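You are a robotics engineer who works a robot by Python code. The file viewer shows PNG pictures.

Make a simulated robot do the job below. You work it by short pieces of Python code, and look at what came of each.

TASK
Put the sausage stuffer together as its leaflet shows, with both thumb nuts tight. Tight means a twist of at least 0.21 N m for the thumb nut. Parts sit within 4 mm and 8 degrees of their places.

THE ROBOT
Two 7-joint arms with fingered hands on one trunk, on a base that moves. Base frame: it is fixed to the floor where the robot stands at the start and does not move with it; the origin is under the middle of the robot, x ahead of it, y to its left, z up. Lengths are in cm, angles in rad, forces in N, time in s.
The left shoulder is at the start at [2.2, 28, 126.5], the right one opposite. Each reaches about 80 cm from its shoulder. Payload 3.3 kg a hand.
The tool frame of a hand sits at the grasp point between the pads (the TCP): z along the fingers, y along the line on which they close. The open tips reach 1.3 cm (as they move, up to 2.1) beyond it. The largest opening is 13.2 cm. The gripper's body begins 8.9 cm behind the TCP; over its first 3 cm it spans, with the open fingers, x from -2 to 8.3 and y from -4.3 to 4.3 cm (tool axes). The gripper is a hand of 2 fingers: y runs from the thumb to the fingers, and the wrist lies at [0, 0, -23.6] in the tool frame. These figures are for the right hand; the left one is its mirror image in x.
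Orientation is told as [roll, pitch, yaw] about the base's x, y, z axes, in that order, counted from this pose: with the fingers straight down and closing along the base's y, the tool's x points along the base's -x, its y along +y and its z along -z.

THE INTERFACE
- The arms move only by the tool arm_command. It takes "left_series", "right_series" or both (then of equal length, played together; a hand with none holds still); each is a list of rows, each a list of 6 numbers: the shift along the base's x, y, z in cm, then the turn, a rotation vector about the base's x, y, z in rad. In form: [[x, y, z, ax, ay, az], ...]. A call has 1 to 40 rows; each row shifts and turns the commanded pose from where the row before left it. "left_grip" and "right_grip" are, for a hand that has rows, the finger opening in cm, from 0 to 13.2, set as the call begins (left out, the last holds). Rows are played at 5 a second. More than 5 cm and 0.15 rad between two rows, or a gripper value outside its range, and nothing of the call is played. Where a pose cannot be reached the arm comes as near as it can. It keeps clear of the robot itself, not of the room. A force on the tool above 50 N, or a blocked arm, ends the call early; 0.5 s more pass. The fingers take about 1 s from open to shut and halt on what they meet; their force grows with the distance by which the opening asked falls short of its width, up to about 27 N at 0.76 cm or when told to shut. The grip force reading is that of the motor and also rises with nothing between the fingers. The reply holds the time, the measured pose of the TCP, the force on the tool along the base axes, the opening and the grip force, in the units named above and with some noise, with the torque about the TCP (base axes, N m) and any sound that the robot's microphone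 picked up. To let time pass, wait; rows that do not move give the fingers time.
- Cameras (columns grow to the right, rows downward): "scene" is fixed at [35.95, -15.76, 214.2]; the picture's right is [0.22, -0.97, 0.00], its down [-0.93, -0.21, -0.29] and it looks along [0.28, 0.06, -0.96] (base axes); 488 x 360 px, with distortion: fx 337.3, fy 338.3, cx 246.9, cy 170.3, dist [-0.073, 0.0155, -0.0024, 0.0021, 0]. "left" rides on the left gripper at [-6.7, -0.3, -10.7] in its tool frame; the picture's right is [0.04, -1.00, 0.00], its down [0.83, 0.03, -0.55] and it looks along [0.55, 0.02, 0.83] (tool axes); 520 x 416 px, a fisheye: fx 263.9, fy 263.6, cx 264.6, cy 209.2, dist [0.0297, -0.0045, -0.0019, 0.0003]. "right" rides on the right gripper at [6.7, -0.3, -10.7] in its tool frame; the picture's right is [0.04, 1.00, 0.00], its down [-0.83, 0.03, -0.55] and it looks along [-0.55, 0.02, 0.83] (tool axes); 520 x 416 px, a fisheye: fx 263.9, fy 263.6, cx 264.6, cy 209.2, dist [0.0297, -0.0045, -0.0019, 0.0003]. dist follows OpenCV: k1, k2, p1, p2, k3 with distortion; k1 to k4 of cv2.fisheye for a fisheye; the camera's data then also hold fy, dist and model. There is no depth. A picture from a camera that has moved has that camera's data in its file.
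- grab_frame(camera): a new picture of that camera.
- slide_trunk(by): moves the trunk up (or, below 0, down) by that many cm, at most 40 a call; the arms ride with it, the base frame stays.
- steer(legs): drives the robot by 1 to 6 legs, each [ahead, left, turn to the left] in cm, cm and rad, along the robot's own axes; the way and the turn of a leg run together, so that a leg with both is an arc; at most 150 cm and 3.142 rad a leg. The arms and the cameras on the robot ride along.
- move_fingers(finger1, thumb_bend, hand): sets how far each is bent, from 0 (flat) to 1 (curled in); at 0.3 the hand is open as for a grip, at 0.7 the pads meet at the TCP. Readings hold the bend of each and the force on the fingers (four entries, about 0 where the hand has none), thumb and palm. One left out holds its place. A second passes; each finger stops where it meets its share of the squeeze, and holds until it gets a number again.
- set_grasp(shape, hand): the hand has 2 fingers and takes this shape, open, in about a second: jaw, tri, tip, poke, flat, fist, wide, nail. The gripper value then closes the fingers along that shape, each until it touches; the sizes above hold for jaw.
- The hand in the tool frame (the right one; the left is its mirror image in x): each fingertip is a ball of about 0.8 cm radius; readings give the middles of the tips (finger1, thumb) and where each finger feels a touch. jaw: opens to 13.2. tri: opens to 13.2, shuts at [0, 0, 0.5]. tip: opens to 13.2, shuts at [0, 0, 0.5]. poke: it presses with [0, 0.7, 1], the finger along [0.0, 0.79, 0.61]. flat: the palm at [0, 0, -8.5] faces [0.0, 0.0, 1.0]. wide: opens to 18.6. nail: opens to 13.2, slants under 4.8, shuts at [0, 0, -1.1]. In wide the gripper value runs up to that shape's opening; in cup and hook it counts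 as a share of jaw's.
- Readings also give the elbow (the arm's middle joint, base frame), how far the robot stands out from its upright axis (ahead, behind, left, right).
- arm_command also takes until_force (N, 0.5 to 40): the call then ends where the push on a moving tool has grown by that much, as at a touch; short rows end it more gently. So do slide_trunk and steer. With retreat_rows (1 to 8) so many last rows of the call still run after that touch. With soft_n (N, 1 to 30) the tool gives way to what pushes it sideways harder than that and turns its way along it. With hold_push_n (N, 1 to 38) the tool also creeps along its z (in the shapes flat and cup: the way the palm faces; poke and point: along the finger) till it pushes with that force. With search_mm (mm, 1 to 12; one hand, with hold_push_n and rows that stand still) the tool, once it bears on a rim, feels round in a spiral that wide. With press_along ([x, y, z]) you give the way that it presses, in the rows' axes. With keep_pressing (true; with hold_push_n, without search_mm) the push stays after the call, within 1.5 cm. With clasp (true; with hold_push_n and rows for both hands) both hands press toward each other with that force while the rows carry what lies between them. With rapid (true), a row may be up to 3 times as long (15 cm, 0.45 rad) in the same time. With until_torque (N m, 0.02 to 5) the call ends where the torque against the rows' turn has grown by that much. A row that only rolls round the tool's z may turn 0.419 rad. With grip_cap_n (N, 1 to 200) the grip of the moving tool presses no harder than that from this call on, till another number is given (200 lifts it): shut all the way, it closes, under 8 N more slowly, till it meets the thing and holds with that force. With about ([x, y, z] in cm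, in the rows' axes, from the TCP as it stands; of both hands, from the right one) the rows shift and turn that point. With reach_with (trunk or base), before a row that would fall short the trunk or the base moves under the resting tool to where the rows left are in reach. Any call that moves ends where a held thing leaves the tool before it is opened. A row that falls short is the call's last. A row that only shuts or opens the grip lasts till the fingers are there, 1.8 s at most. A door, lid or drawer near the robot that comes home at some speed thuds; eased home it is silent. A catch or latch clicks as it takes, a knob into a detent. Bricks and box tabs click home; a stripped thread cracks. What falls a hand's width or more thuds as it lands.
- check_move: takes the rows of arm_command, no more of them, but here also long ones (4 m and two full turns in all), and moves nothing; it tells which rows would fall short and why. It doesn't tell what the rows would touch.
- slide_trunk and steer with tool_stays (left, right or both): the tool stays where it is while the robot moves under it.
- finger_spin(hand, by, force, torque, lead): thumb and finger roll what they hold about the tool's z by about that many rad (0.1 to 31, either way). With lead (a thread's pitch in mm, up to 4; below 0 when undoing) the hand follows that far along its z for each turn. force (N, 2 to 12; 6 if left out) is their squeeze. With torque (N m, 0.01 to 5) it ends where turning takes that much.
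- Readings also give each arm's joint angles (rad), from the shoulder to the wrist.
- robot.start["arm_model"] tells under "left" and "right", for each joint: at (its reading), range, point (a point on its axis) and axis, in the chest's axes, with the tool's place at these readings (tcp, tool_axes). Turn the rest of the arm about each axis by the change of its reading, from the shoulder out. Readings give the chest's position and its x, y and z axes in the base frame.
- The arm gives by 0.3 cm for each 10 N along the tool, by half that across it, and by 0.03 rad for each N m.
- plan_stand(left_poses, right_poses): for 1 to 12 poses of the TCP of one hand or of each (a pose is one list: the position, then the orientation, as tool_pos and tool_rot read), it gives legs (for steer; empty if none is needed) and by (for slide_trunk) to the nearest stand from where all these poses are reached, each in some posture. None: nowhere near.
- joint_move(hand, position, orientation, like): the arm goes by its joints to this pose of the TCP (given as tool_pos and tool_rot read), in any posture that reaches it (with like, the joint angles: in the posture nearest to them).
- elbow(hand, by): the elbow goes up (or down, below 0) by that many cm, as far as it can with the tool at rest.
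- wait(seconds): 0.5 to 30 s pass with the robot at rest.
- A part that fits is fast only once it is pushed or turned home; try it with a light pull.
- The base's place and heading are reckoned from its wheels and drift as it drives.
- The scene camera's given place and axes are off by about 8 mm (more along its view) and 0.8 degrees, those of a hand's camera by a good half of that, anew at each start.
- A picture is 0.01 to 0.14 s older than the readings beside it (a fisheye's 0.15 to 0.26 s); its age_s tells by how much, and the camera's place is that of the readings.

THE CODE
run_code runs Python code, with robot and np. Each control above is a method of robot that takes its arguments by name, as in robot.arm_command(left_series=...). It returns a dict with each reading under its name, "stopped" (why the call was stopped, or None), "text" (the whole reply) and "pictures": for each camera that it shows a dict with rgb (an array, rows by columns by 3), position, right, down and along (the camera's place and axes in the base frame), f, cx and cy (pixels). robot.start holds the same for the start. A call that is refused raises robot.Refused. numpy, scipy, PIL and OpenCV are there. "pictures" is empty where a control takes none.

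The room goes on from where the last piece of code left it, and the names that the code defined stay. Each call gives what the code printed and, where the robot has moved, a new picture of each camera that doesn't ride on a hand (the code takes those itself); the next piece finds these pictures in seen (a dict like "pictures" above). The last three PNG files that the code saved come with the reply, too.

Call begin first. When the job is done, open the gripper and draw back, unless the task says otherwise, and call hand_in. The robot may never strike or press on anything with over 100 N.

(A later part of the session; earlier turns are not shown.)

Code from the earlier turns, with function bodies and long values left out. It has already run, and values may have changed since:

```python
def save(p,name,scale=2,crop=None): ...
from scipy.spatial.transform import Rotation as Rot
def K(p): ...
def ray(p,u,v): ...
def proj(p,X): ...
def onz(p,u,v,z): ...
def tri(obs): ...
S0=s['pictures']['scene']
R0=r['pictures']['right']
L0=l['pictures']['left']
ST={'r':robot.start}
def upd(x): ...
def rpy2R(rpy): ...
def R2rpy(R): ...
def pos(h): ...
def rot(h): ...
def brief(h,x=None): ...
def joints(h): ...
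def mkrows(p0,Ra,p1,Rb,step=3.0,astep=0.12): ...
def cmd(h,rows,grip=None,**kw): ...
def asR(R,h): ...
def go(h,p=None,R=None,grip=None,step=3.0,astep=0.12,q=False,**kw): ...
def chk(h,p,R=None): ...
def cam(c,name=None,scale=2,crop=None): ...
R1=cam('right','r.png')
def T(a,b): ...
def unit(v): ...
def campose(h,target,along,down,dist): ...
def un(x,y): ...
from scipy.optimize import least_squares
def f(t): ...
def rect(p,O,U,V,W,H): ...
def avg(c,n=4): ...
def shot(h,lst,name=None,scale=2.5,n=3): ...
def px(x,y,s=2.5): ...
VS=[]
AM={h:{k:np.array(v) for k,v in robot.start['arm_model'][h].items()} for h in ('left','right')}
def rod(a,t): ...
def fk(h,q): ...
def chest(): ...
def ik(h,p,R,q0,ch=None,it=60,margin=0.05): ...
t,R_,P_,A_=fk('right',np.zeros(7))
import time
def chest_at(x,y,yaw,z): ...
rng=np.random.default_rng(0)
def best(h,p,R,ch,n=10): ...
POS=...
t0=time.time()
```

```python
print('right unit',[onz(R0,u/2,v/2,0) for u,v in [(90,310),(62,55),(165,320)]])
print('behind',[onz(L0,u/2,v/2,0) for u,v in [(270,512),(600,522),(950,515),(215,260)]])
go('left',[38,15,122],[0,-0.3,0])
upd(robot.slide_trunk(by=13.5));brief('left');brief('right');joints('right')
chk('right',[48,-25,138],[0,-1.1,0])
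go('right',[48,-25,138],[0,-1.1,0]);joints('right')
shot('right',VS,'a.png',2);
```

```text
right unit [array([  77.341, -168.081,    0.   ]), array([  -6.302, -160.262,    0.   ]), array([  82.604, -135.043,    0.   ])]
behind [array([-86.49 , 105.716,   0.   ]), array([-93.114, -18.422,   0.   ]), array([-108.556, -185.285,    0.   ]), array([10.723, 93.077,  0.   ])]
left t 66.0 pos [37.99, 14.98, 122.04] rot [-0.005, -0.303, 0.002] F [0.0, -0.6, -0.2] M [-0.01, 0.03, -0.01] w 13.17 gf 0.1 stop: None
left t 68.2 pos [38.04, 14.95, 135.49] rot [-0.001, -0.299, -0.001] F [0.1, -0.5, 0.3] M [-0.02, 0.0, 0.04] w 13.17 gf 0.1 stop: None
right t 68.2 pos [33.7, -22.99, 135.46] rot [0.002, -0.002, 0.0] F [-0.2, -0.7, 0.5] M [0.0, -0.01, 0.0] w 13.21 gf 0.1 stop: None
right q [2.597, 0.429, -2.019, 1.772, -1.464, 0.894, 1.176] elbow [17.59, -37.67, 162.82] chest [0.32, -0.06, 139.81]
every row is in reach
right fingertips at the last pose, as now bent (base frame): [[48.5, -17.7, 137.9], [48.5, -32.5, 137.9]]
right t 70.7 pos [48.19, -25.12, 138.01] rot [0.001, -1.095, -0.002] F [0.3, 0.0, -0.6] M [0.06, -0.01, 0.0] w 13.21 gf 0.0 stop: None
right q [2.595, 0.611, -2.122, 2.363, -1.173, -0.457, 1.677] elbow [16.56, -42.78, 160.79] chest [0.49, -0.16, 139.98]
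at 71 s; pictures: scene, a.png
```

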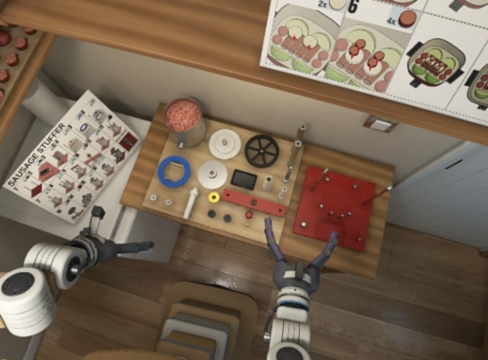

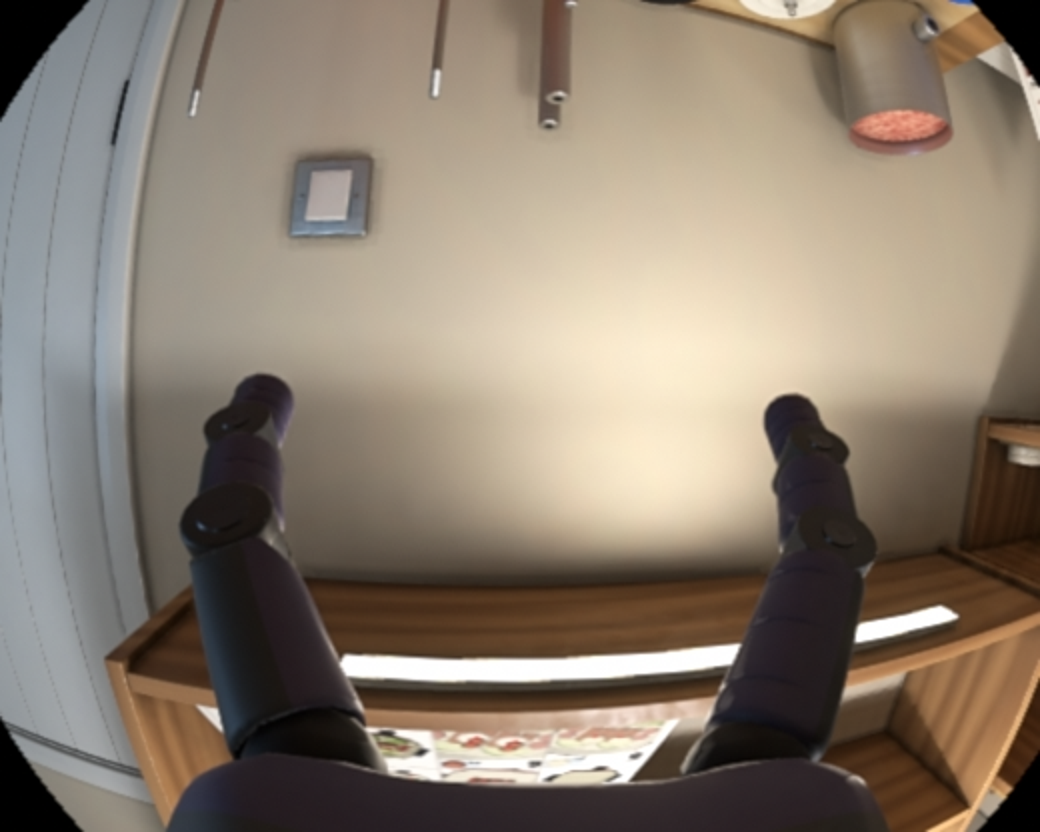

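```python
p=VS[-1]
print(tri([(p,*px(330,196,2)),(R1,*px(171,403,2)),(VS[0],*px(760,271,2))]))
for xw in (87,89):
    o,d=ray(p,*px(520,587,2)); X=o+d*(xw-o[0])/d[0]; print(X, onz(p,*px(520,707,2),X[2]), onz(p,*px(107,658,2),X[2]-1),onz(p,*px(520,683,2),X[2]-1),onz(p,*px(520,657,2),X[2]-1))
print(tri([(p,*px(680,720,2)),(S0,*px(779,198,3))]))
print([onz(S0,*px(1000,300,3),z) for z in (158,160,162,165)])
```

```text
(array([ 85.71, -44.9 , 120.16]), [0.6, 0.06, 0.66])
[ 87.    -24.41  160.413] [ 66.375 -24.425 160.413] [ 63.217 -55.964 159.413] [ 67.945 -24.453 159.413] [ 71.524 -24.449 159.413]
[ 89.    -24.381 161.327] [ 67.57  -24.397 161.327] [ 64.337 -57.218 160.327] [ 69.258 -24.424 160.327] [ 72.983 -24.42  160.327]
(array([ 69.31, -10.9 , 164.51]), [0.63, 0.63])
[array([ 69.38 , -24.554, 158.   ]), array([ 68.19 , -24.241, 160.   ]), array([ 67.001, -23.928, 162.   ]), array([ 65.216, -23.459, 165.   ])]
at 71 s; pictures: none, as the robot has not moved
```

```python
go('right',[33,-25,135],[0,-0.2,0]);joints('right')
x=upd(robot.steer(legs=[[5,-29,0],[0,0,-0.9]]));print(x['stopped'],x['robot x, y, heading'],x['stands out'])
brief('left');joints('left');brief('right');joints('right')
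cam('left','a.png',2);
```

```text
right t 74.0 pos [32.96, -24.87, 134.83] rot [0.0, -0.205, 0.001] F [0.3, -0.2, -0.4] M [0.01, 0.01, 0.01] w 13.21 gf 0.1 stop: None
right q [2.723, 0.593, -2.018, 2.098, -1.299, 0.719, 1.426] elbow [13.31, -42.33, 162.98] chest [0.45, -0.17, 139.98]
None [5.13, -29.71, -0.88] [43.0, 30.1, 39.3, 49.2]
left t 78.3 pos [40.79, -49.94, 135.64] rot [0.001, -0.296, -0.885] F [-0.2, -0.2, -0.5] M [0.01, 0.0, -0.02] w 13.17 gf 0.1 stop: None
left q [2.452, 0.3, -1.724, 1.81, -1.466, 0.545, -1.648] elbow [44.68, -24.34, 161.97] chest [5.45, -30.27, 139.95]
right t 78.3 pos [6.78, -71.14, 134.88] rot [0.0, -0.205, -0.883] F [-0.4, 0.7, 0.5] M [0.03, 0.01, -0.02] w 13.21 gf 0.0 stop: None
right q [2.723, 0.593, -2.018, 2.098, -1.297, 0.719, 1.428] elbow [-18.86, -67.13, 162.95] chest [5.45, -30.27, 139.95]
at 78 s; pictures: scene, a.png
```

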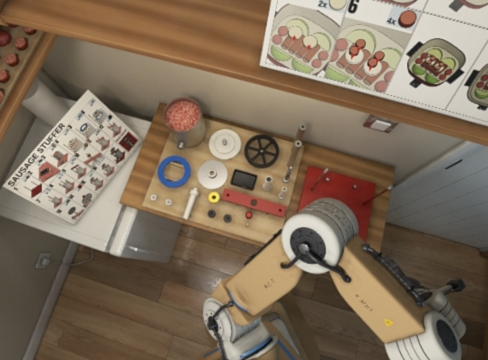

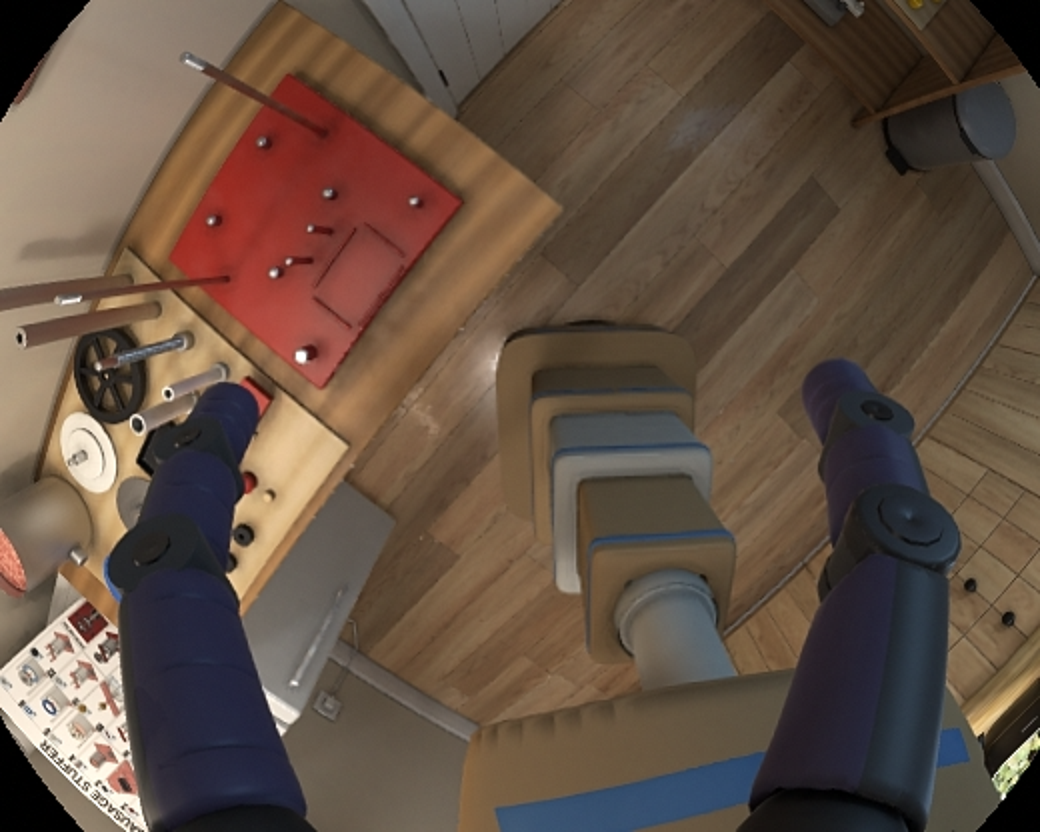

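```python
p=cam('left')
print('base edge',[onz(p,*px(u,v,2),22) for u,v in [(498,360),(503,345),(520,336),(500,450)]],'cab',onz(p,*px(462,328,2),0))
x=upd(robot.steer(legs=[[4.4,6.6,0]]));print(x['stopped'],x['robot x, y, heading'],x['stands out'])
upd(robot.slide_trunk(by=-5))
brief('left');joints('left')
```

```text
base edge [array([ 36.453, -28.647,  22.   ]), array([ 37.668, -32.331,  22.   ]), array([ 35.718, -36.54 ,  22.   ]), array([ 22.409, -10.27 ,  22.   ])] cab [ 48.982 -25.755   0.   ]
None [12.9, -28.94, -0.889] [42.9, 30.1, 39.4, 49.1]
left t 81.2 pos [48.74, -49.25, 130.54] rot [0.001, -0.296, -0.883] F [-0.4, -0.2, 0.8] M [0.01, 0.0, 0.01] w 13.17 gf 0.1 stop: None
left q [2.459, 0.302, -1.73, 1.812, -1.459, 0.546, -1.646] elbow [52.29, -23.59, 157.12] chest [13.28, -29.3, 135.07]
at 81 s; pictures: scene
```

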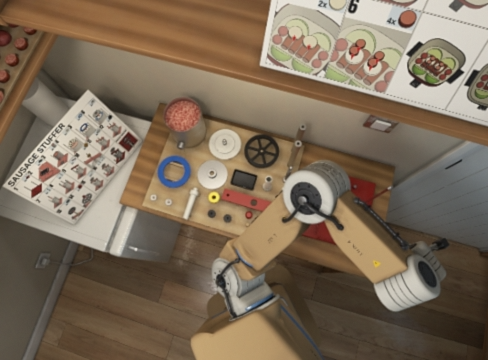

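```python
H='left'
def Q(): return np.array(ST['r']['left_joint angles'])
def shelf_clear(P,r):
    P=np.atleast_2d(P); dx=np.maximum(64-P[:,0],0); dz=np.maximum(158.5-P[:,2],0)
    return (np.hypot(dx,dz)-r).min()
def armpts(q):
    c,C=chest(); t,R_,P_,A_=fk('left',q); return P_@C.T+c
def simpath(rows):
    q=Q();p=pos(H);R=rot(H);out=[]
    for r_ in rows:
        p=p+r_[:3];R=Rot.from_rotvec(r_[3:]).as_matrix()@R
        q,e,P_=ik(H,p,R,q,it=25,margin=0.0); out.append((q,e,shelf_clear(P_[3:6],6.5)))
    return out
def wrap(a): return (a+np.pi)%(2*np.pi)-np.pi
def rows_via(p1,rpy1,rpy0=None,step=3.0,astep=0.12):
    # straight line, orientation interpolated in [roll,pitch,yaw]; yaw is unwrapped and tracked in YAW
    p0=pos(H); Ra=rot(H); e0=R2rpy(Ra); e0[2]=YAW[0]+wrap(e0[2]-YAW[0]); e1=np.array(rpy1,float); p1=np.array(p1,float)
    n=int(max(1,np.ceil(np.linalg.norm(p1-p0)/step),np.ceil(np.linalg.norm(e1-e0)/astep)))
    rows=[];Rp=Ra
    for k in range(1,n+1):
        Rn=rpy2R(e0+(e1-e0)*k/n); rows.append(list((p1-p0)/n)+list(Rot.from_matrix(Rn@Rp.T).as_rotvec())); Rp=Rn
    return rows
YAW=[-0.883]
class Halt(Exception): pass
def mv(p,rpy=None,grip=None,step=3.0,astep=0.12,q=True,force=False,**kw):
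    if rpy is None: rpy=RPY[0]
    rows=rows_via(p,rpy,step=step,astep=astep)
    if len(rows)<=40 and not force:
        t_=robot.check_move(left_series=[[float(v) for v in r_] for r_ in rows])['text']
        if 'every row is in reach' not in t_: raise Halt(t_)
    sp=simpath(rows); mc=min(s_[2] for s_ in sp)
    if mc<0.5 and not force: raise Halt(f'shelf clearance {mc:.1f}')
    ch=40 if mc>6 else 5
    for i in range(0,len(rows),ch):
        x=cmd(H,rows[i:i+ch],grip,**kw)
        YAW[0]=YAW[0]+ (rpy[2]-YAW[0])*min(1,(min(len(rows),i+ch)-i)/(len(rows)-i))
        if x['stopped']: brief(H); return x
        c_=shelf_clear(armpts(Q())[3:6],6.5)
        if c_<1.0 and not force: raise Halt(f'elbow near the shelf {c_:.1f}')
    RPY[0]=list(rpy)
    if not q or np.linalg.norm(pos(H)-p)>0.6: brief(H)
    return x
RPY=[[0,-0.296,-0.883]]
def st(): brief(H);joints(H);print('shelf',round(shelf_clear(armpts(Q())[3:6],6.5),1))
V=[]
mv([58,-44,122],[0,-0.5,-0.7]);st();shot(H,V,'a.png',2)
mv([58,-42,116],[0,-0.5,0.0]);st();shot(H,V,'b.png',2)
mv([56,-38,112],[0,0,1.2]);st();shot(H,V,'c.png',2);
```

```text
left t 82.9 pos [58.11, -43.93, 121.93] rot [0.003, -0.5, -0.704] F [0.1, 0.0, -0.1] M [-0.01, 0.01, -0.03] w 13.17 gf 0.0 stop: None
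left q [2.47, 0.559, -2.044, 2.29, -1.253, 0.103, -1.321] elbow [57.16, -17.83, 154.31] chest [13.28, -29.37, 134.89]
shelf 1.3
left t 85.5 pos [57.89, -41.77, 116.03] rot [0.003, -0.501, -0.001] F [0.4, -0.4, -0.9] M [-0.02, 0.03, 0.03] w 13.17 gf 0.0 stop: None
left q [2.361, 0.194, -2.213, 2.164, -1.255, 0.192, -0.518] elbow [52.24, -27.54, 154.64] chest [13.35, -29.58, 135.05]
shelf 5.7
left t 89.6 pos [56.15, -37.98, 112.09] rot [0.0, -0.006, 1.204] F [0.6, 0.6, -0.4] M [0.0, 0.01, 0.01] w 13.17 gf 0.2 stop: None
left q [2.225, 0.649, -2.162, 2.101, -1.178, 0.354, 0.316] elbow [61.15, -18.96, 148.69] chest [13.31, -29.48, 134.95]
shelf 3.7
at 90 s; pictures: scene, a.png, b.png, c.png
```

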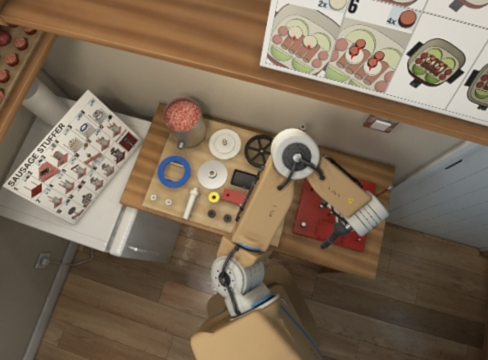

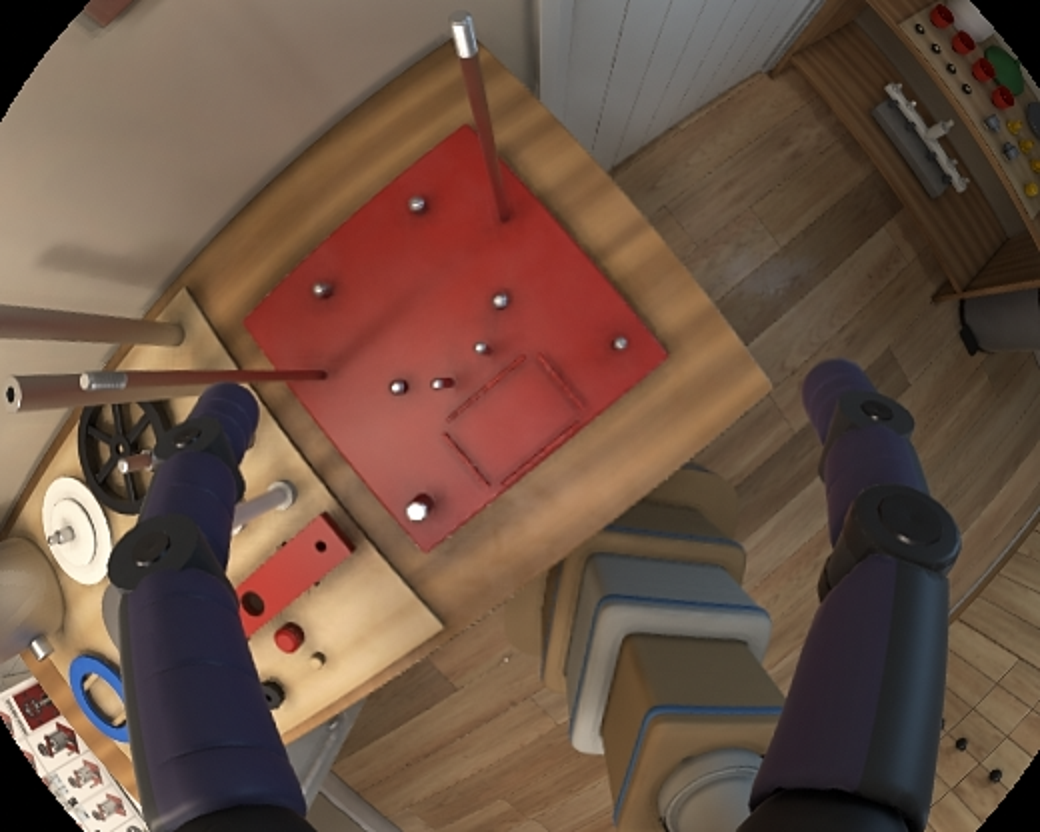

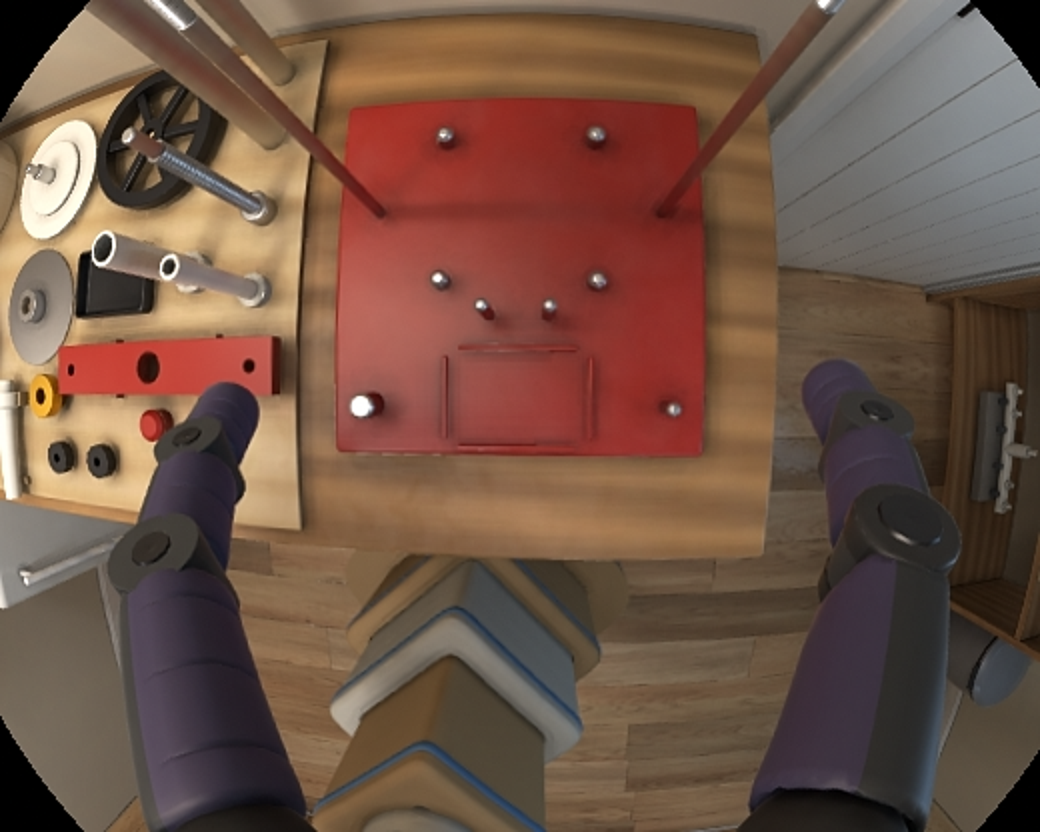

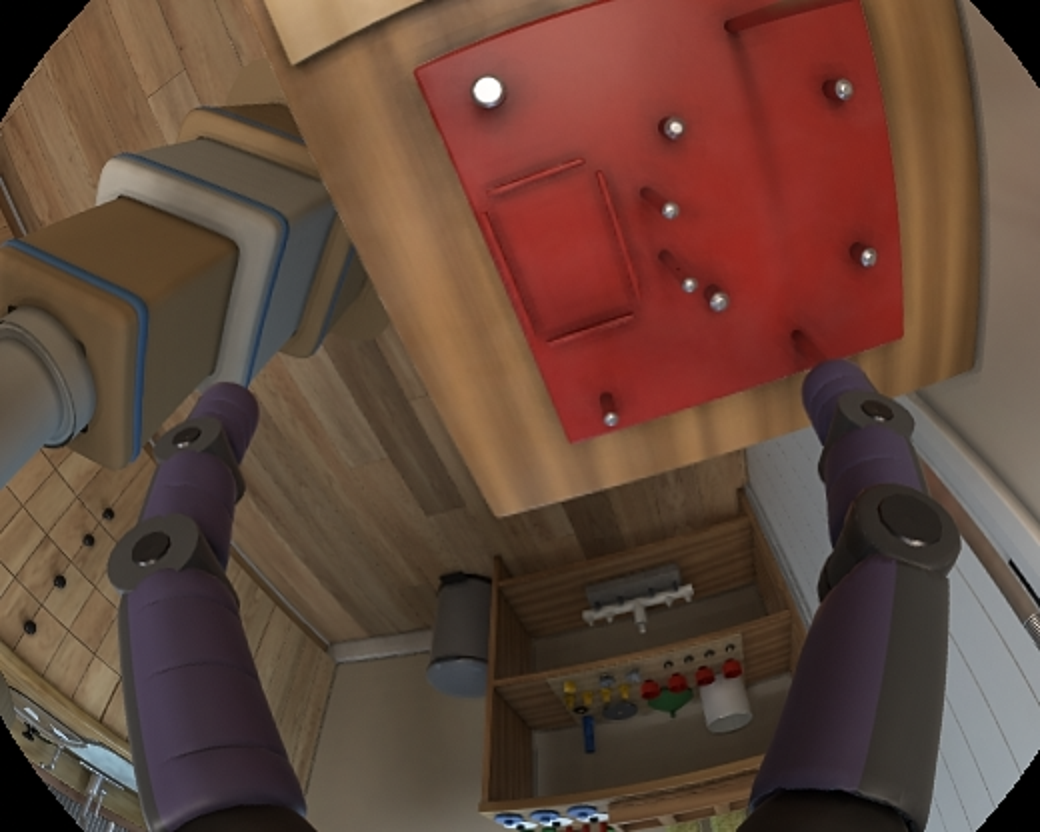

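```python
mv([54,-42,108],[0,0,2.2]);st();shot(H,V)
mv([60,-42,106],[0,0,3.14]);st();shot(H,V,'a.png',2)
mv([58,-40,112],[0,-0.0,3.14]);
mv([56,-24,113],[0,0,3.14]);st();shot(H,V,'b.png',2)
mv([58,-10,110],[0,0,3.14]);st();shot(H,V,'c.png',2);
```

```text
left t 92.7 pos [53.71, -42.09, 107.78] rot [-0.006, 0.001, 2.204] F [-0.6, 0.3, -0.4] M [-0.02, -0.01, -0.02] w 13.17 gf 0.0 stop: None
left q [2.039, 0.517, -2.089, 1.997, -1.161, 0.25, 1.374] elbow [60.9, -24.02, 145.54] chest [13.42, -29.42, 134.89]
shelf 6.7
left t 95.6 pos [60.19, -41.93, 106.04] rot [0.003, -0.003, 3.137] F [-0.5, 0.0, 0.0] M [-0.01, 0.03, -0.01] w 13.17 gf 0.1 stop: None
left q [1.948, 0.606, -2.103, 1.78, -1.199, 0.234, 2.016] elbow [62.53, -22.42, 142.89] chest [13.39, -29.33, 135.08]
shelf 9.0
Traceback (most recent call last):
  File "code22", line 5, in <module>
    mv([56,-24,113],[0,0,3.14]);st();shot(H,V,'b.png',2)
    ~~^^^^^^^^^^^^^^^^^^^^^^^^^
  File "code21", line 31, in mv
    if 'every row is in reach' not in t_: raise Halt(t_)
                                          ^^^^^^^^^^^^^^
Halt: left hand would fall short: row 6 (row 6: joint 4 at its end (1 is at the shoulder); short by 0.8 cm and 0.0 rad; another posture of the arm reaches the last pose; with reach_with the robot looks for a place from which the rows are in reach)
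left fingertips at the last pose, as now bent (base frame): [[56.2, -31.2, 112.5], [56.2, -16.3, 112.5]]
at 97 s; pictures: scene, a.png
```

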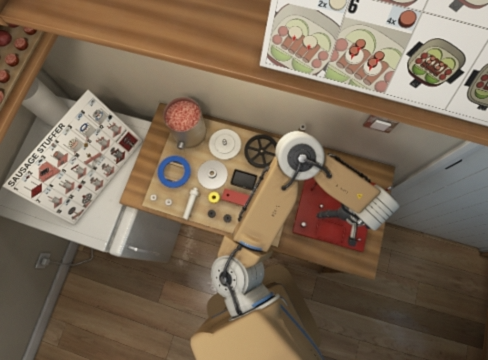

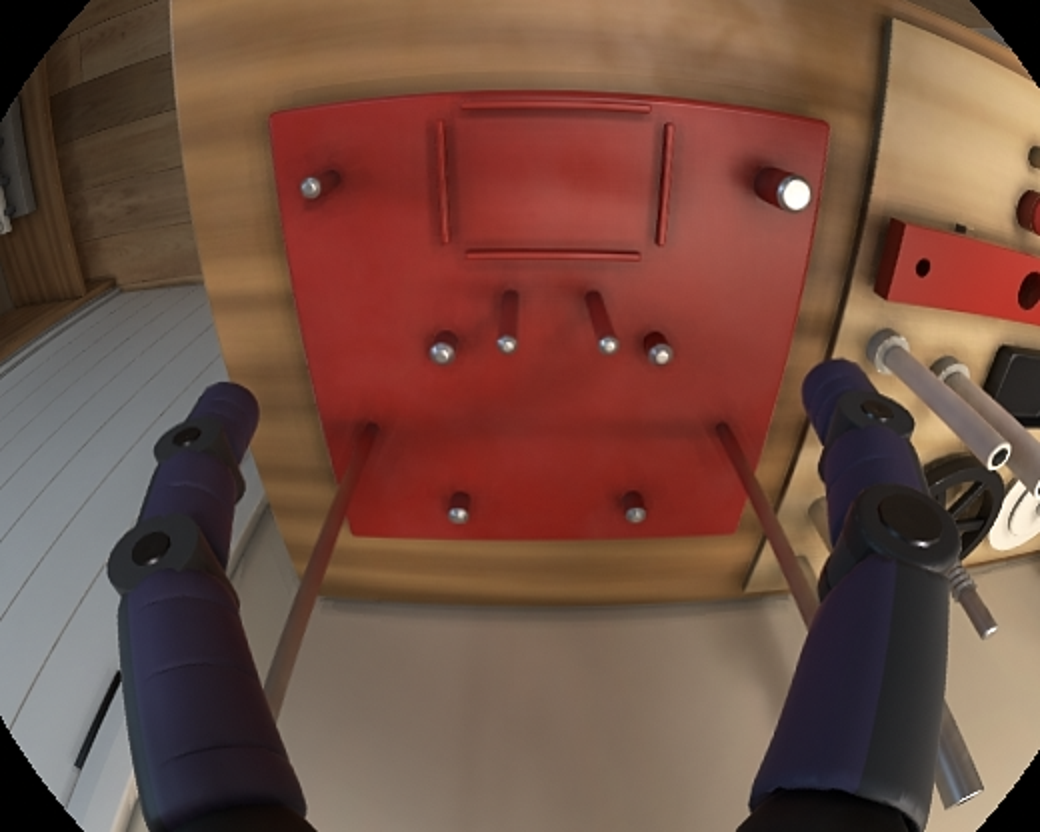

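```python
q0=Q()
def reachmap(z,dz=0,rpy=(0,0,1.5)):
    c,C=chest();c=c+[0,0,dz]
    print('z',z,'chest',c[2].round(0),' cols y=',list(range(26,-56,-6)))
    for x_ in range(84,48,-5):
        s_=f'{x_:3d} ';q=q0.copy();row=[]
        for y_ in range(-52,28,6):
            qq,e,P_=ik(H,[x_,y_,z],rpy2R(rpy),q,(c,C),it=40,margin=0.03)
            if e<3e-3: q=qq; row.append(f'{shelf_clear(P_[3:6],6.5):4.0f}')
            else: row.append('   .')
        print(s_+''.join(row[::-1]))
reachmap(95);reachmap(108);reachmap(120)
```

```text
z 95 chest 135.0  cols y= [26, 20, 14, 8, 2, -4, -10, -16, -22, -28, -34, -40, -46, -52]
 84    .   .   .  22  19  18  17  17  18  19   .   .   .   .
 79    .   .  20  19  19  18  17  17  17  17  18  21   .   .
 74    .  20  23  24  23  21  18  16  15  15  16  17  20   .
 69    .  24  26  26  26  24  20  16  14  13  13  14  16   .
 64   25  26  26  26  27  26  22  17  15  13  12  13  15  18
 59   27  27  27  27  27  27  24  17  15  13  12  12  14  17
 54   28  28  28  28  28  28  23  17  15  13  12  13  14  16
 49   26  26  26  27  29   .   .   .   .  13  13  13  14  17
z 108 chest 135.0  cols y= [26, 20, 14, 8, 2, -4, -10, -16, -22, -28, -34, -40, -46, -52]
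 84    .   .   .   .   .   .  12  11  11  11   .   .   .   .
 79    .  16  13   .   .   .   .  11  10  10  10  12   .   .
 74   17  12  11  11  11  12   .   .   9   8   8   9  11   .
 69   13  12  12  12  11  10  12   .  11   9   8   8   9  13
 64   15  14  14  14  13  12  12   .  10   6   5   5   7  10
 59   14  14  14  14  14   .   .   .   9   5   4   5   6   9
 54    .   .   .   .   .   .   .   .   .   4   4   5   6   9
 49   17   .   .   .   .   .   .   .   .   .   4   5   6   9
z 120 chest 135.0  cols y= [26, 20, 14, 8, 2, -4, -10, -16, -22, -28, -34, -40, -46, -52]
 84    .   .   .   .   .   .   .   .   .   .   .   .   .   .
 79    .   .   .   .   .   .   .   .   .   .   .   .   .   .
 74    8   .   .   .   .   .   .   .   .   2   2   4   .   .
 69    .   .   .   .   .   .   .   .   .   2   1   2   4   .
 64    .   .   .   .   .   .   .   .   .   2   1   2   4   6
 59    .   .   .   .   .   .   .   .   .   2   1   1   3   7
 54    .   .   .   .   .   .   .   .   .   1   1   1   3   7
 49    .   .   .   .   .   .   .   .   .   .   1   2   4   8
at 97 s; pictures: none, as the robot has not moved
```

```python
reachmap(107,6);reachmap(95,6)
```

```text
z 107 chest 141.0  cols y= [26, 20, 14, 8, 2, -4, -10, -16, -22, -28, -34, -40, -46, -52]
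 84    .   .  17  15  11   9   8   8   8   9   .   .   .   .
 79    .  15  13  12  12  12   9   7   7   7   8  10   .   .
 74   14  13  14  14  14  13  12   8   6   5   5   6   9   .
 69   14  14  14  14  14  14  12  10   7   6   6   6   7  12
 64   15  14  14  14  14  14  13  12   6   4   2   3   5   8
 59   15  15  15  15  15  15  13   .   6   3   2   3   4   7
 54   17  17  17  16  16   .   .   .   .   2   2   3   4   7
 49   18  19  18  18   .   .   .   .   .   .   3   3   5   8
z 95 chest 141.0  cols y= [26, 20, 14, 8, 2, -4, -10, -16, -22, -28, -34, -40, -46, -52]
 84    .   .   .   .  18  16  16  16  17   .   .   .   .   .
 79    .   .  18  15  14  13  13  13  13  14  16   .   .   .
 74    .  19  14  14  14  13  12  12  12  12  13  15   .   .
 69    .  21  18  17  17  15  13  12  11  11  11  13  16   .
 64    .  19  19  19  18  16  13  12  11  11  12  13  14  19
 59   21  21  21  20  19  17  14  12  12  11  11  11  13  16
 54   21  21  21  20  18  16  14  13  13  12  11  11  13  16
 49   24  22  20  17  15  14  14  15  14  13  12  12  13  16
at 97 s; pictures: none, as the robot has not moved
```

```python
mv([59,-40,102],[0,0,3.14])
upd(robot.slide_trunk(by=6));st()
mv([61,-27,108],[0,0,3.14]);st();shot(H,V,'a.png',2)
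mv([61,-12,107],[0,0,3.14]);st();shot(H,V,'b.png',2)
mv([60,3,106],[0,0,3.14]);st();shot(H,V,'c.png',2);
```

```text
left t 99.9 pos [59.2, -39.87, 108.04] rot [-0.002, 0.004, -3.138] F [0.4, 0.2, 0.5] M [0.0, 0.04, -0.01] w 13.17 gf 0.1 stop: None
left q [1.593, 0.717, -1.696, 1.824, -1.461, -0.017, 1.991] elbow [64.18, -20.51, 141.2] chest [13.29, -29.27, 141.0]
shelf 10.8
left t 101.4 pos [61.13, -26.99, 107.95] rot [-0.004, -0.006, 3.135] F [0.0, -0.1, -0.1] M [0.04, 0.01, -0.01] w 13.17 gf 0.0 stop: None
left q [1.915, 1.124, -2.122, 2.187, -1.292, -0.016, 1.899] elbow [64.71, -8.15, 144.55] chest [13.45, -29.2, 140.78]
shelf 7.7
left t 103.9 pos [60.98, -11.83, 107.15] rot [0.002, 0.005, -3.139] F [0.6, -0.2, 0.2] M [0.01, -0.04, 0.03] w 13.17 gf 0.1 stop: None
left q [1.504, 1.756, -1.677, 2.344, -1.435, -0.117, 1.466] elbow [57.14, 7.5, 140.85] chest [13.42, -29.14, 140.9]
shelf 12.5
left t 106.4 pos [60.03, 2.61, 105.74] rot [0.002, 0.001, 3.136] F [0.7, -0.2, -0.3] M [0.0, 0.01, 0.02] w 13.17 gf 0.1 stop: None
left q [1.157, 2.215, -1.689, 2.173, -1.054, -0.044, 0.81] elbow [46.39, 13.79, 146.64] chest [13.24, -29.07, 140.57]
shelf 14.8
at 107 s; pictures: scene, a.png, b.png, c.png
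```

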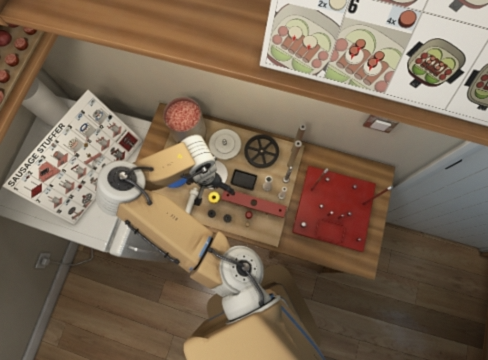

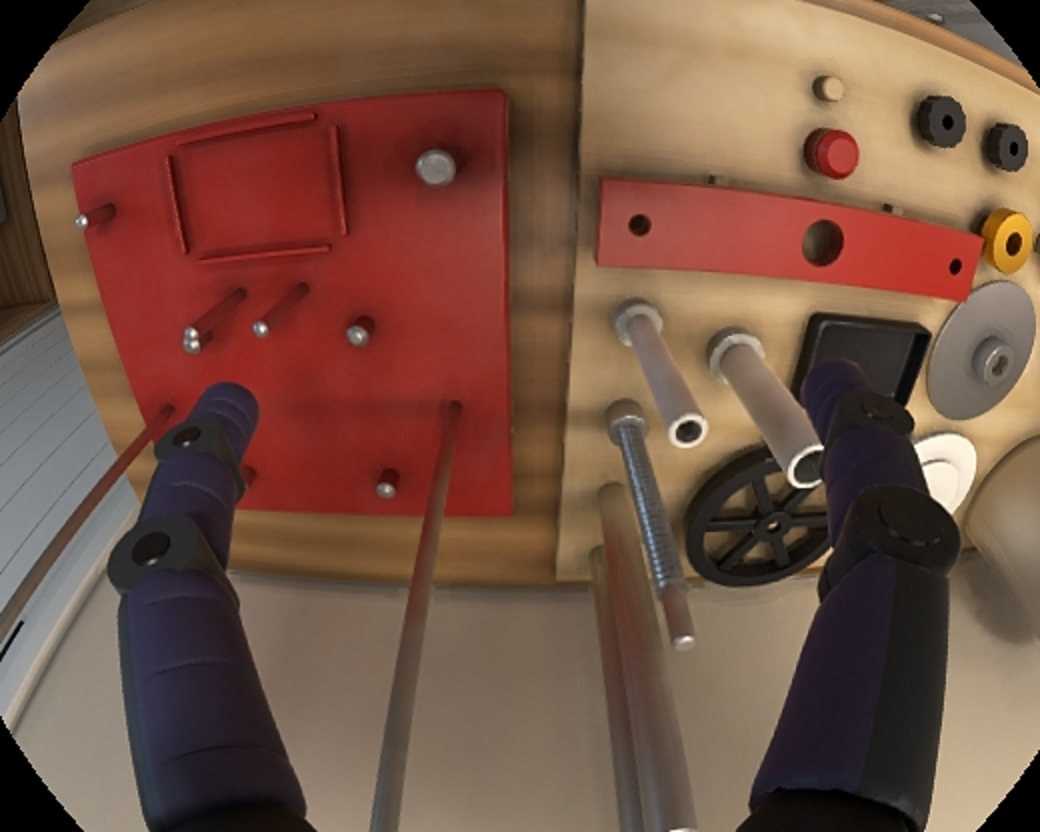

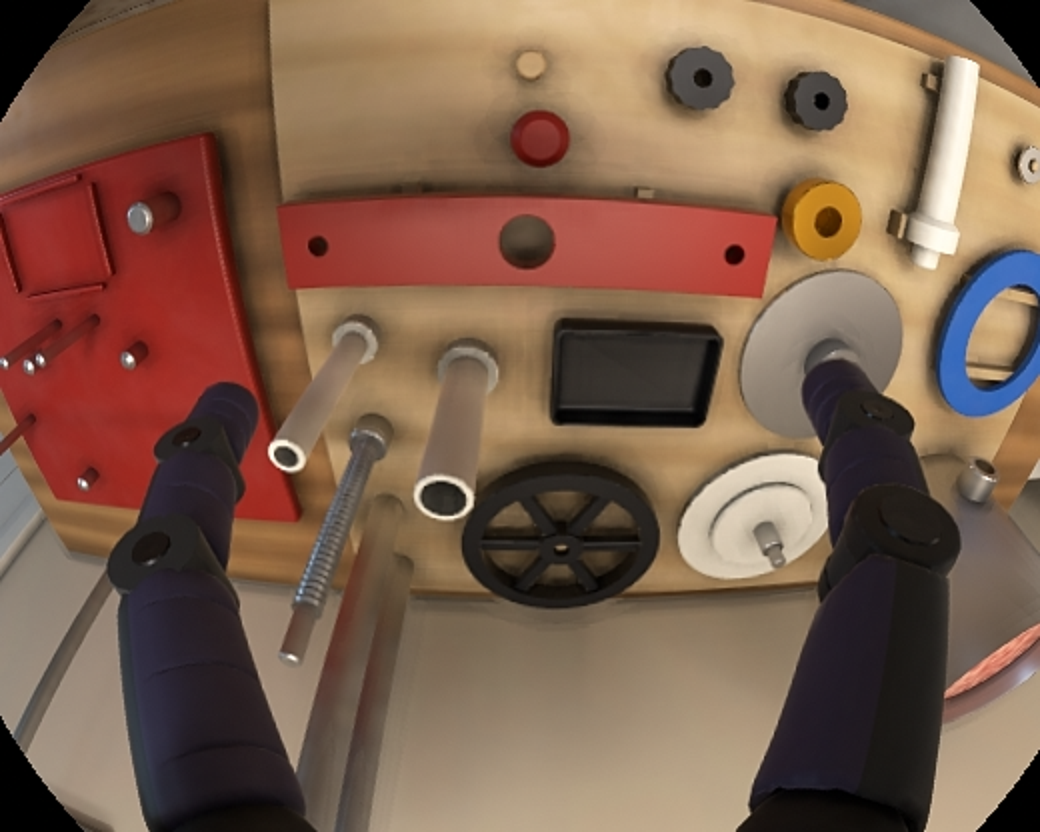

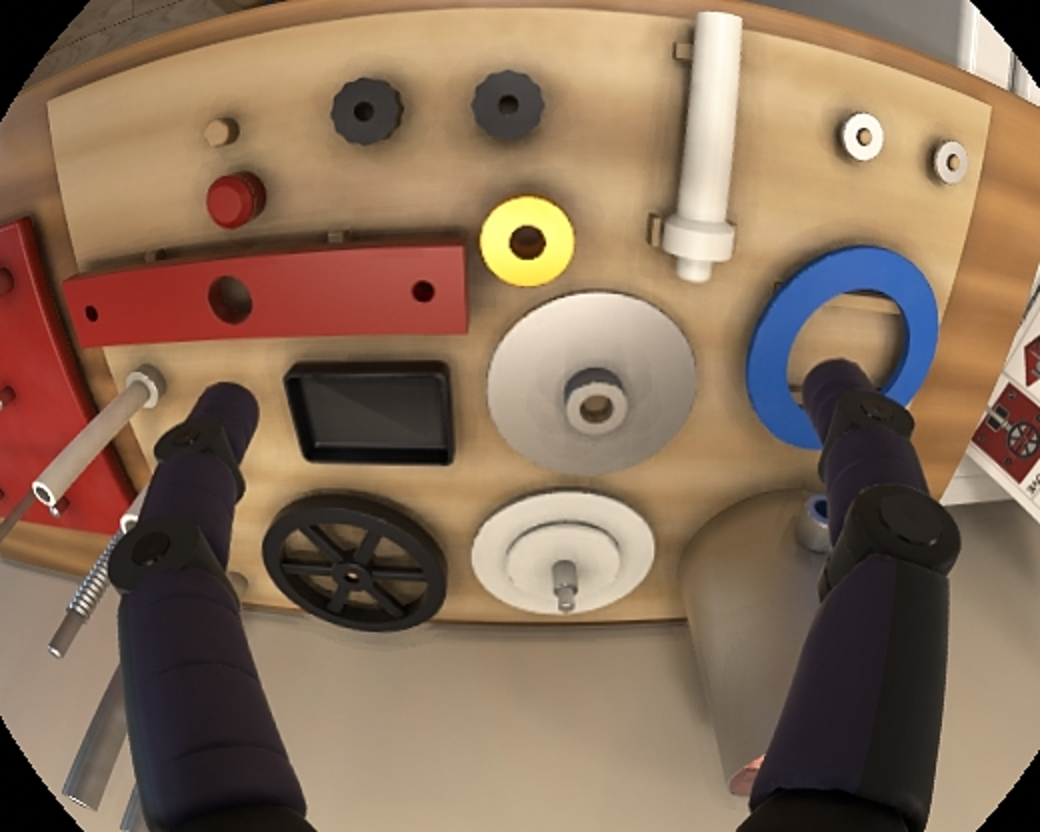

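```python
def tryshot(p,rpy,name=None):
    try:
        mv(p,rpy); shot(H,V,name,2); print(len(V)-1,end=' ');joints(H)
    except Halt as e: print('skip',p,rpy,str(e)[:150])
tryshot([60,17,106],[0,0,3.14],'a.png')
tryshot([62,12,106],[0,0,4.5])
tryshot([63,2,105],[0,0,4.7])
tryshot([62,2,105],[0,-0.5,4.7])
tryshot([62,2,104],[0,-0.5,3.14])
tryshot([62,3,104],[0,-0.0,1.57])
tryshot([62,3,106],[0,-0.4,1.57],'b.png')
tryshot([60,3,104],[0,0,0.3])
tryshot([62,3,107],[0,-0.55,0.0],'c.png')
```

```text
8 left q [1.15, 2.346, -1.866, 1.705, -0.941, 0.211, 0.269] elbow [42.85, 14.97, 147.63] chest [13.24, -29.03, 140.59]
9 left q [1.351, 2.309, -1.752, 1.806, -1.201, 0.061, 1.737] elbow [43.26, 15.1, 143.89] chest [13.25, -29.05, 140.59]
10 left q [1.37, 2.122, -1.747, 2.042, -1.211, -0.061, 2.34] elbow [48.3, 13.44, 142.73] chest [13.36, -29.19, 140.61]
11 left q [1.487, 2.318, -1.932, 1.709, -1.005, 0.482, 1.859] elbow [42.56, 15.57, 141.13] chest [13.25, -29.06, 140.63]
12 left q [0.606, 1.684, -1.241, 1.381, -1.401, 0.492, 0.51] elbow [59.0, 5.47, 141.8] chest [13.29, -29.14, 140.53]
13 left q [0.525, 2.107, -1.564, 2.086, -0.525, 0.012, -0.698] elbow [52.73, 9.02, 151.71] chest [13.46, -29.03, 140.91]
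14 left q [0.328, 1.878, -1.004, 2.194, -1.248, -0.215, -0.239] elbow [57.77, 5.67, 147.44] chest [13.4, -29.14, 140.86]
15 left q [0.447, 2.142, -1.578, 2.157, -0.44, -0.017, -1.95] elbow [52.32, 8.32, 152.82] chest [13.28, -29.03, 140.63]
16 left q [0.857, 2.328, -2.265, 2.429, 0.272, -0.562, -2.885] elbow [43.94, 13.0, 151.36] chest [13.23, -29.04, 140.72]
at 133 s; pictures: scene, a.png, b.png, c.png
```

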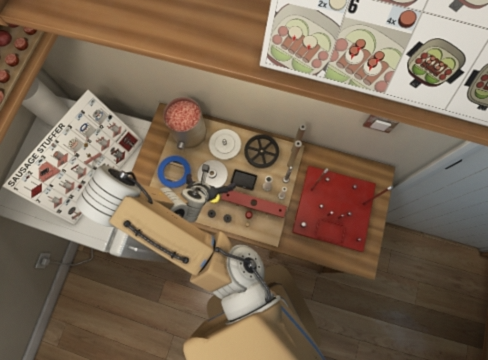

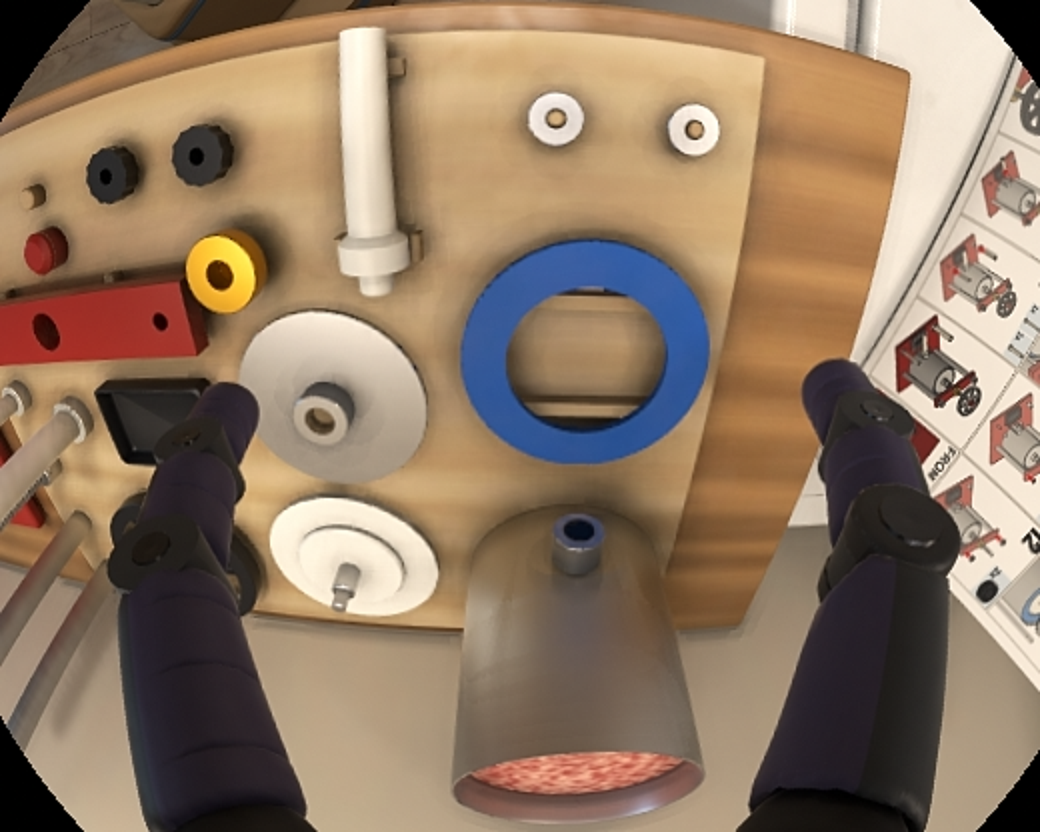

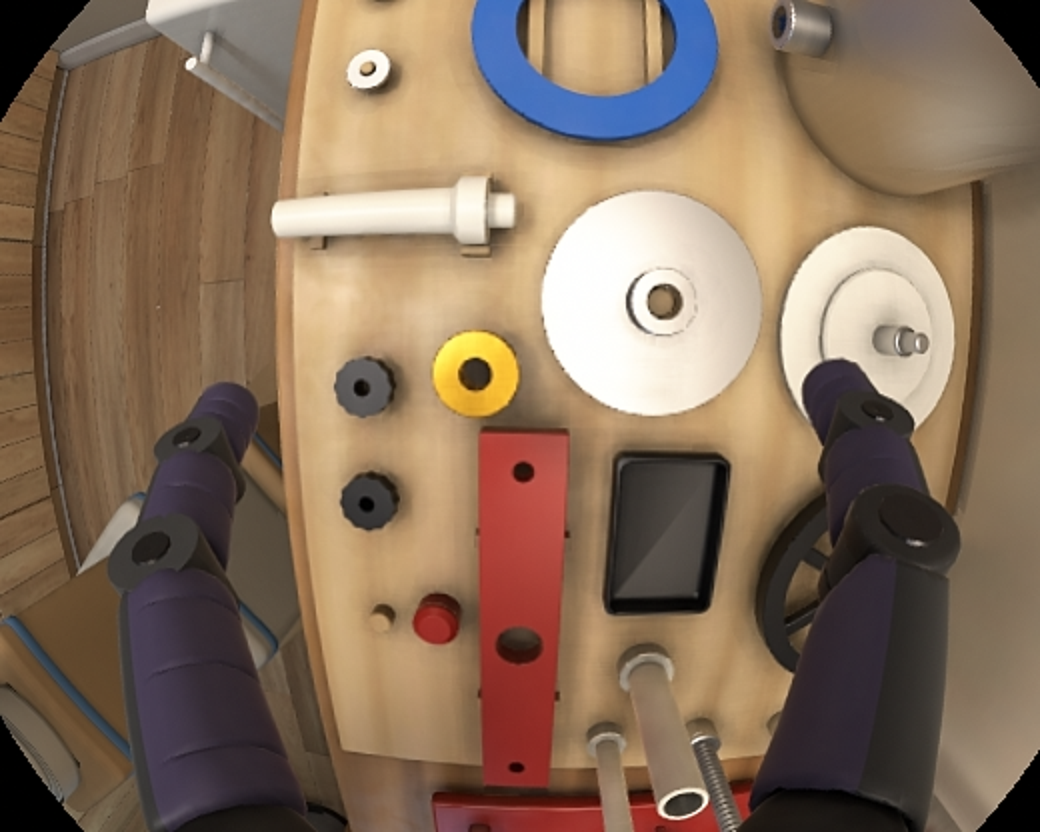

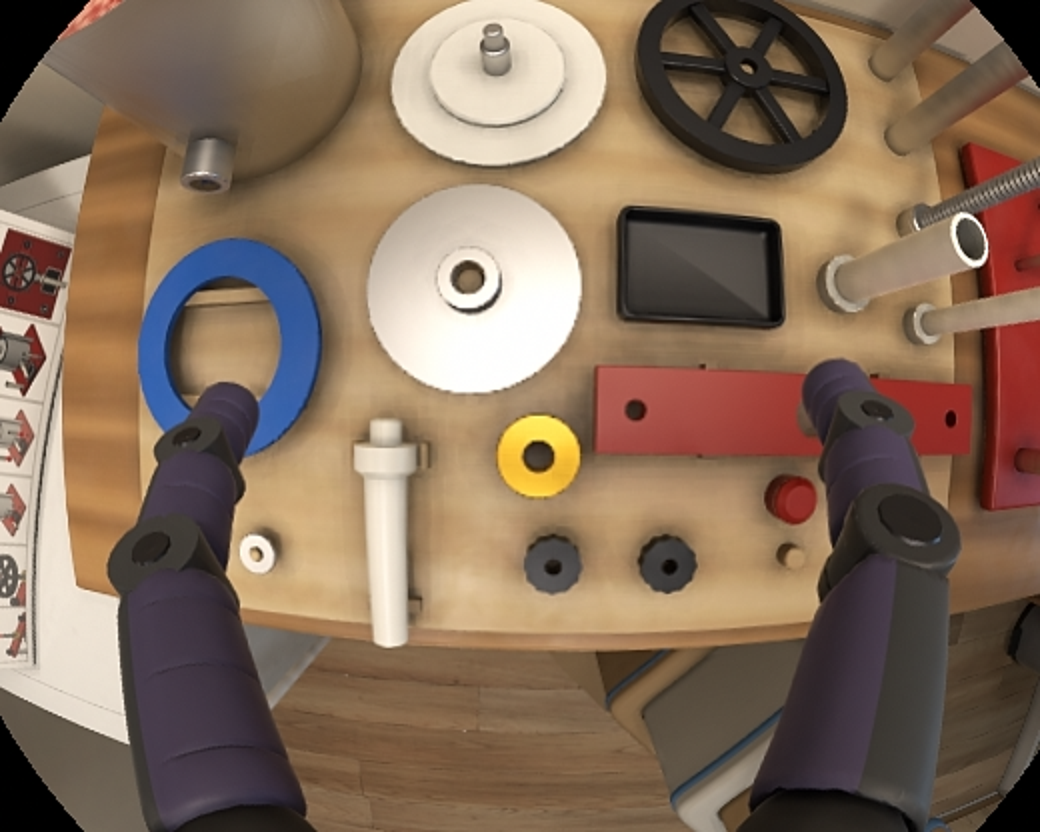

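```python
ps=[cam('left') for k in range(8)]
print(np.std([p['position'] for p in ps],0),np.std([p['along'] for p in ps],0), np.std([p['rgb'].astype(float) for p in ps],0).mean())
ws=[upd(robot.wait(seconds=0.5)) for k in range(6)]
print(np.array([w['left_tool_pos']+w['left_tool_rot'] for w in ws]))
for v in V[::3]:
    print(v['tR'].T@(v['position']-v['tp']),v['tR'].T@v['along'],v['tR'].T@v['right'])
OB={
5:dict(b1=(955,266),b2=(822,242),b3=(639,224),n1=(1013,148),n2=(947,122),bu=(1014,243),thin=(688,430),pegL=(436,167),wh=(773,524)),
6:dict(b1=(734,254),b2=(527,241),b3=(318,245),n1=(821,101),n2=(703,77),bu=(828,222),thin=(287,455),thick=(444,497),pegL=(139,217),wh=(561,547)),
7:dict(b1=(423,291),b2=(230,300),b3=(91,313),n1=(508,104),n2=(364,110),bu=(527,242),thin=(44,493),wh=(352,575),db=(596,405),w2=(863,136),w1=(952,162)),
8:dict(b1=(160,322),b2=(46,331),n1=(196,156),n2=(105,176),bu=(218,274),db=(319,418),w2=(556,118),w1=(694,130)),
14:dict(b1=(523,471),b2=(519,645),b3=(516,767),n1=(361,387),n2=(366,505),bu=(475,374),db=(664,300),w2=(368,69),thick=(683,802)),
16:dict(b1=(636,410),b3=(950,418),n1=(553,567),n2=(668,567),bu=(538,456),db=(468,276),w2=(257,553),thick=(968,240),wh=(749,67)),
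1:dict(b1=(72,370),b2=(148,367),b3=(249,366),thin=(169,267),thick=(104,249),pegL=(362,406),n1=(59,456),n2=(99,461)),
0:dict(b2=(253,604),b3=(321,546),pegL=(416,510)),
2:dict(pegL=(487,91)),
4:dict(pegL=(794,193),b3=(923,267),thin=(998,457)),
}
def corr(v,he,dp=None):
    W=np.stack([v['right'],v['down'],v['along']],1); u_,_,v_=np.linalg.svd(W); W=u_@v_
    o=np.array(v['position'])+W@he[:3]; W2=W@Rot.from_rotvec(he[3:6]).as_matrix()
    if dp is not None: o=o+dp[:3]; W2=Rot.from_rotvec(dp[3:6]).as_matrix()@W2
    w=dict(v); w['position']=o; w['right'],w['down'],w['along']=W2.T; return w
names=sorted({n for o in OB.values() for n in o})
X0={n:tri([(V[i],*px(*o[n],2)) for i,o in OB.items() if n in o])[0] for n in names}
def res(z):
    he=z[:6];X=z[6:].reshape(-1,3);r_=[]
    for i,o in OB.items():
        w=corr(V[i],he)
        r_+=list((proj(w,[X[names.index(n)] for n in o])-np.array([px(*o[n],2) for n in o])).ravel())
    return np.array(r_)
z0=np.r_[np.zeros(6),np.array([X0[n] for n in names]).ravel()]
print('before',res(z0).std())
so=least_squares(res,z0,loss='soft_l1');print('after',res(so.x).std(),so.x[:6])
HE=so.x[:6].copy();XL=dict(zip(names,so.x[6:].reshape(-1,3)))
for n in names: print(n,XL[n])
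```

```text
[0. 0. 0.] [0. 0. 0.] 4.632361103675914
[[ 61.83    2.93  106.81   -0.007  -0.547   0.001]
 [ 61.83    2.93  106.81   -0.007  -0.547   0.001]
 [ 61.83    2.93  106.81   -0.007  -0.547   0.001]
 [ 61.83    2.93  106.81   -0.007  -0.547   0.001]
 [ 61.83    2.93  106.81   -0.007  -0.547   0.001]
 [ 61.83    2.93  106.81   -0.007  -0.547   0.001]]
[ -6.578  -0.298 -10.856] [0.553 0.024 0.833] [ 0.041 -0.999  0.002]
[ -6.485  -0.333 -10.692] [0.55  0.022 0.835] [ 0.041 -0.999 -0.001]
[ -6.576  -0.216 -10.743] [0.551 0.022 0.834] [ 0.041 -0.999  0.   ]
[ -6.68  -0.25 -10.58] [0.553 0.022 0.833] [ 0.04  -0.999  0.   ]
[ -6.609  -0.236 -10.63 ] [0.553 0.022 0.833] [ 0.043 -0.999 -0.002]
[ -6.644  -0.31  -10.451] [0.552 0.021 0.834] [ 0.041 -0.999 -0.002]
before 1.1903707127976269
after 0.5140106043810099 [ 0.003 -0.12   1.202  0.005  0.004 -0.   ]
b1 [61.441 -2.114 93.235]
b2 [ 60.863 -11.874  93.239]
b3 [ 60.262 -21.687  93.284]
bu [59.431  2.599 93.486]
db [68.282  5.689 92.472]
n1 [53.668  2.071 92.424]
n2 [53.295 -3.929 92.456]
pegL [ 57.074 -30.679  94.525]
thick [ 68.186 -15.298 101.797]
thin [ 66.026 -21.214 101.86 ]
w1 [54.542 24.662 91.791]
w2 [54.128 18.64  91.779]
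wh [ 80.916 -10.436  92.887]
at 136 s; pictures: scene
```

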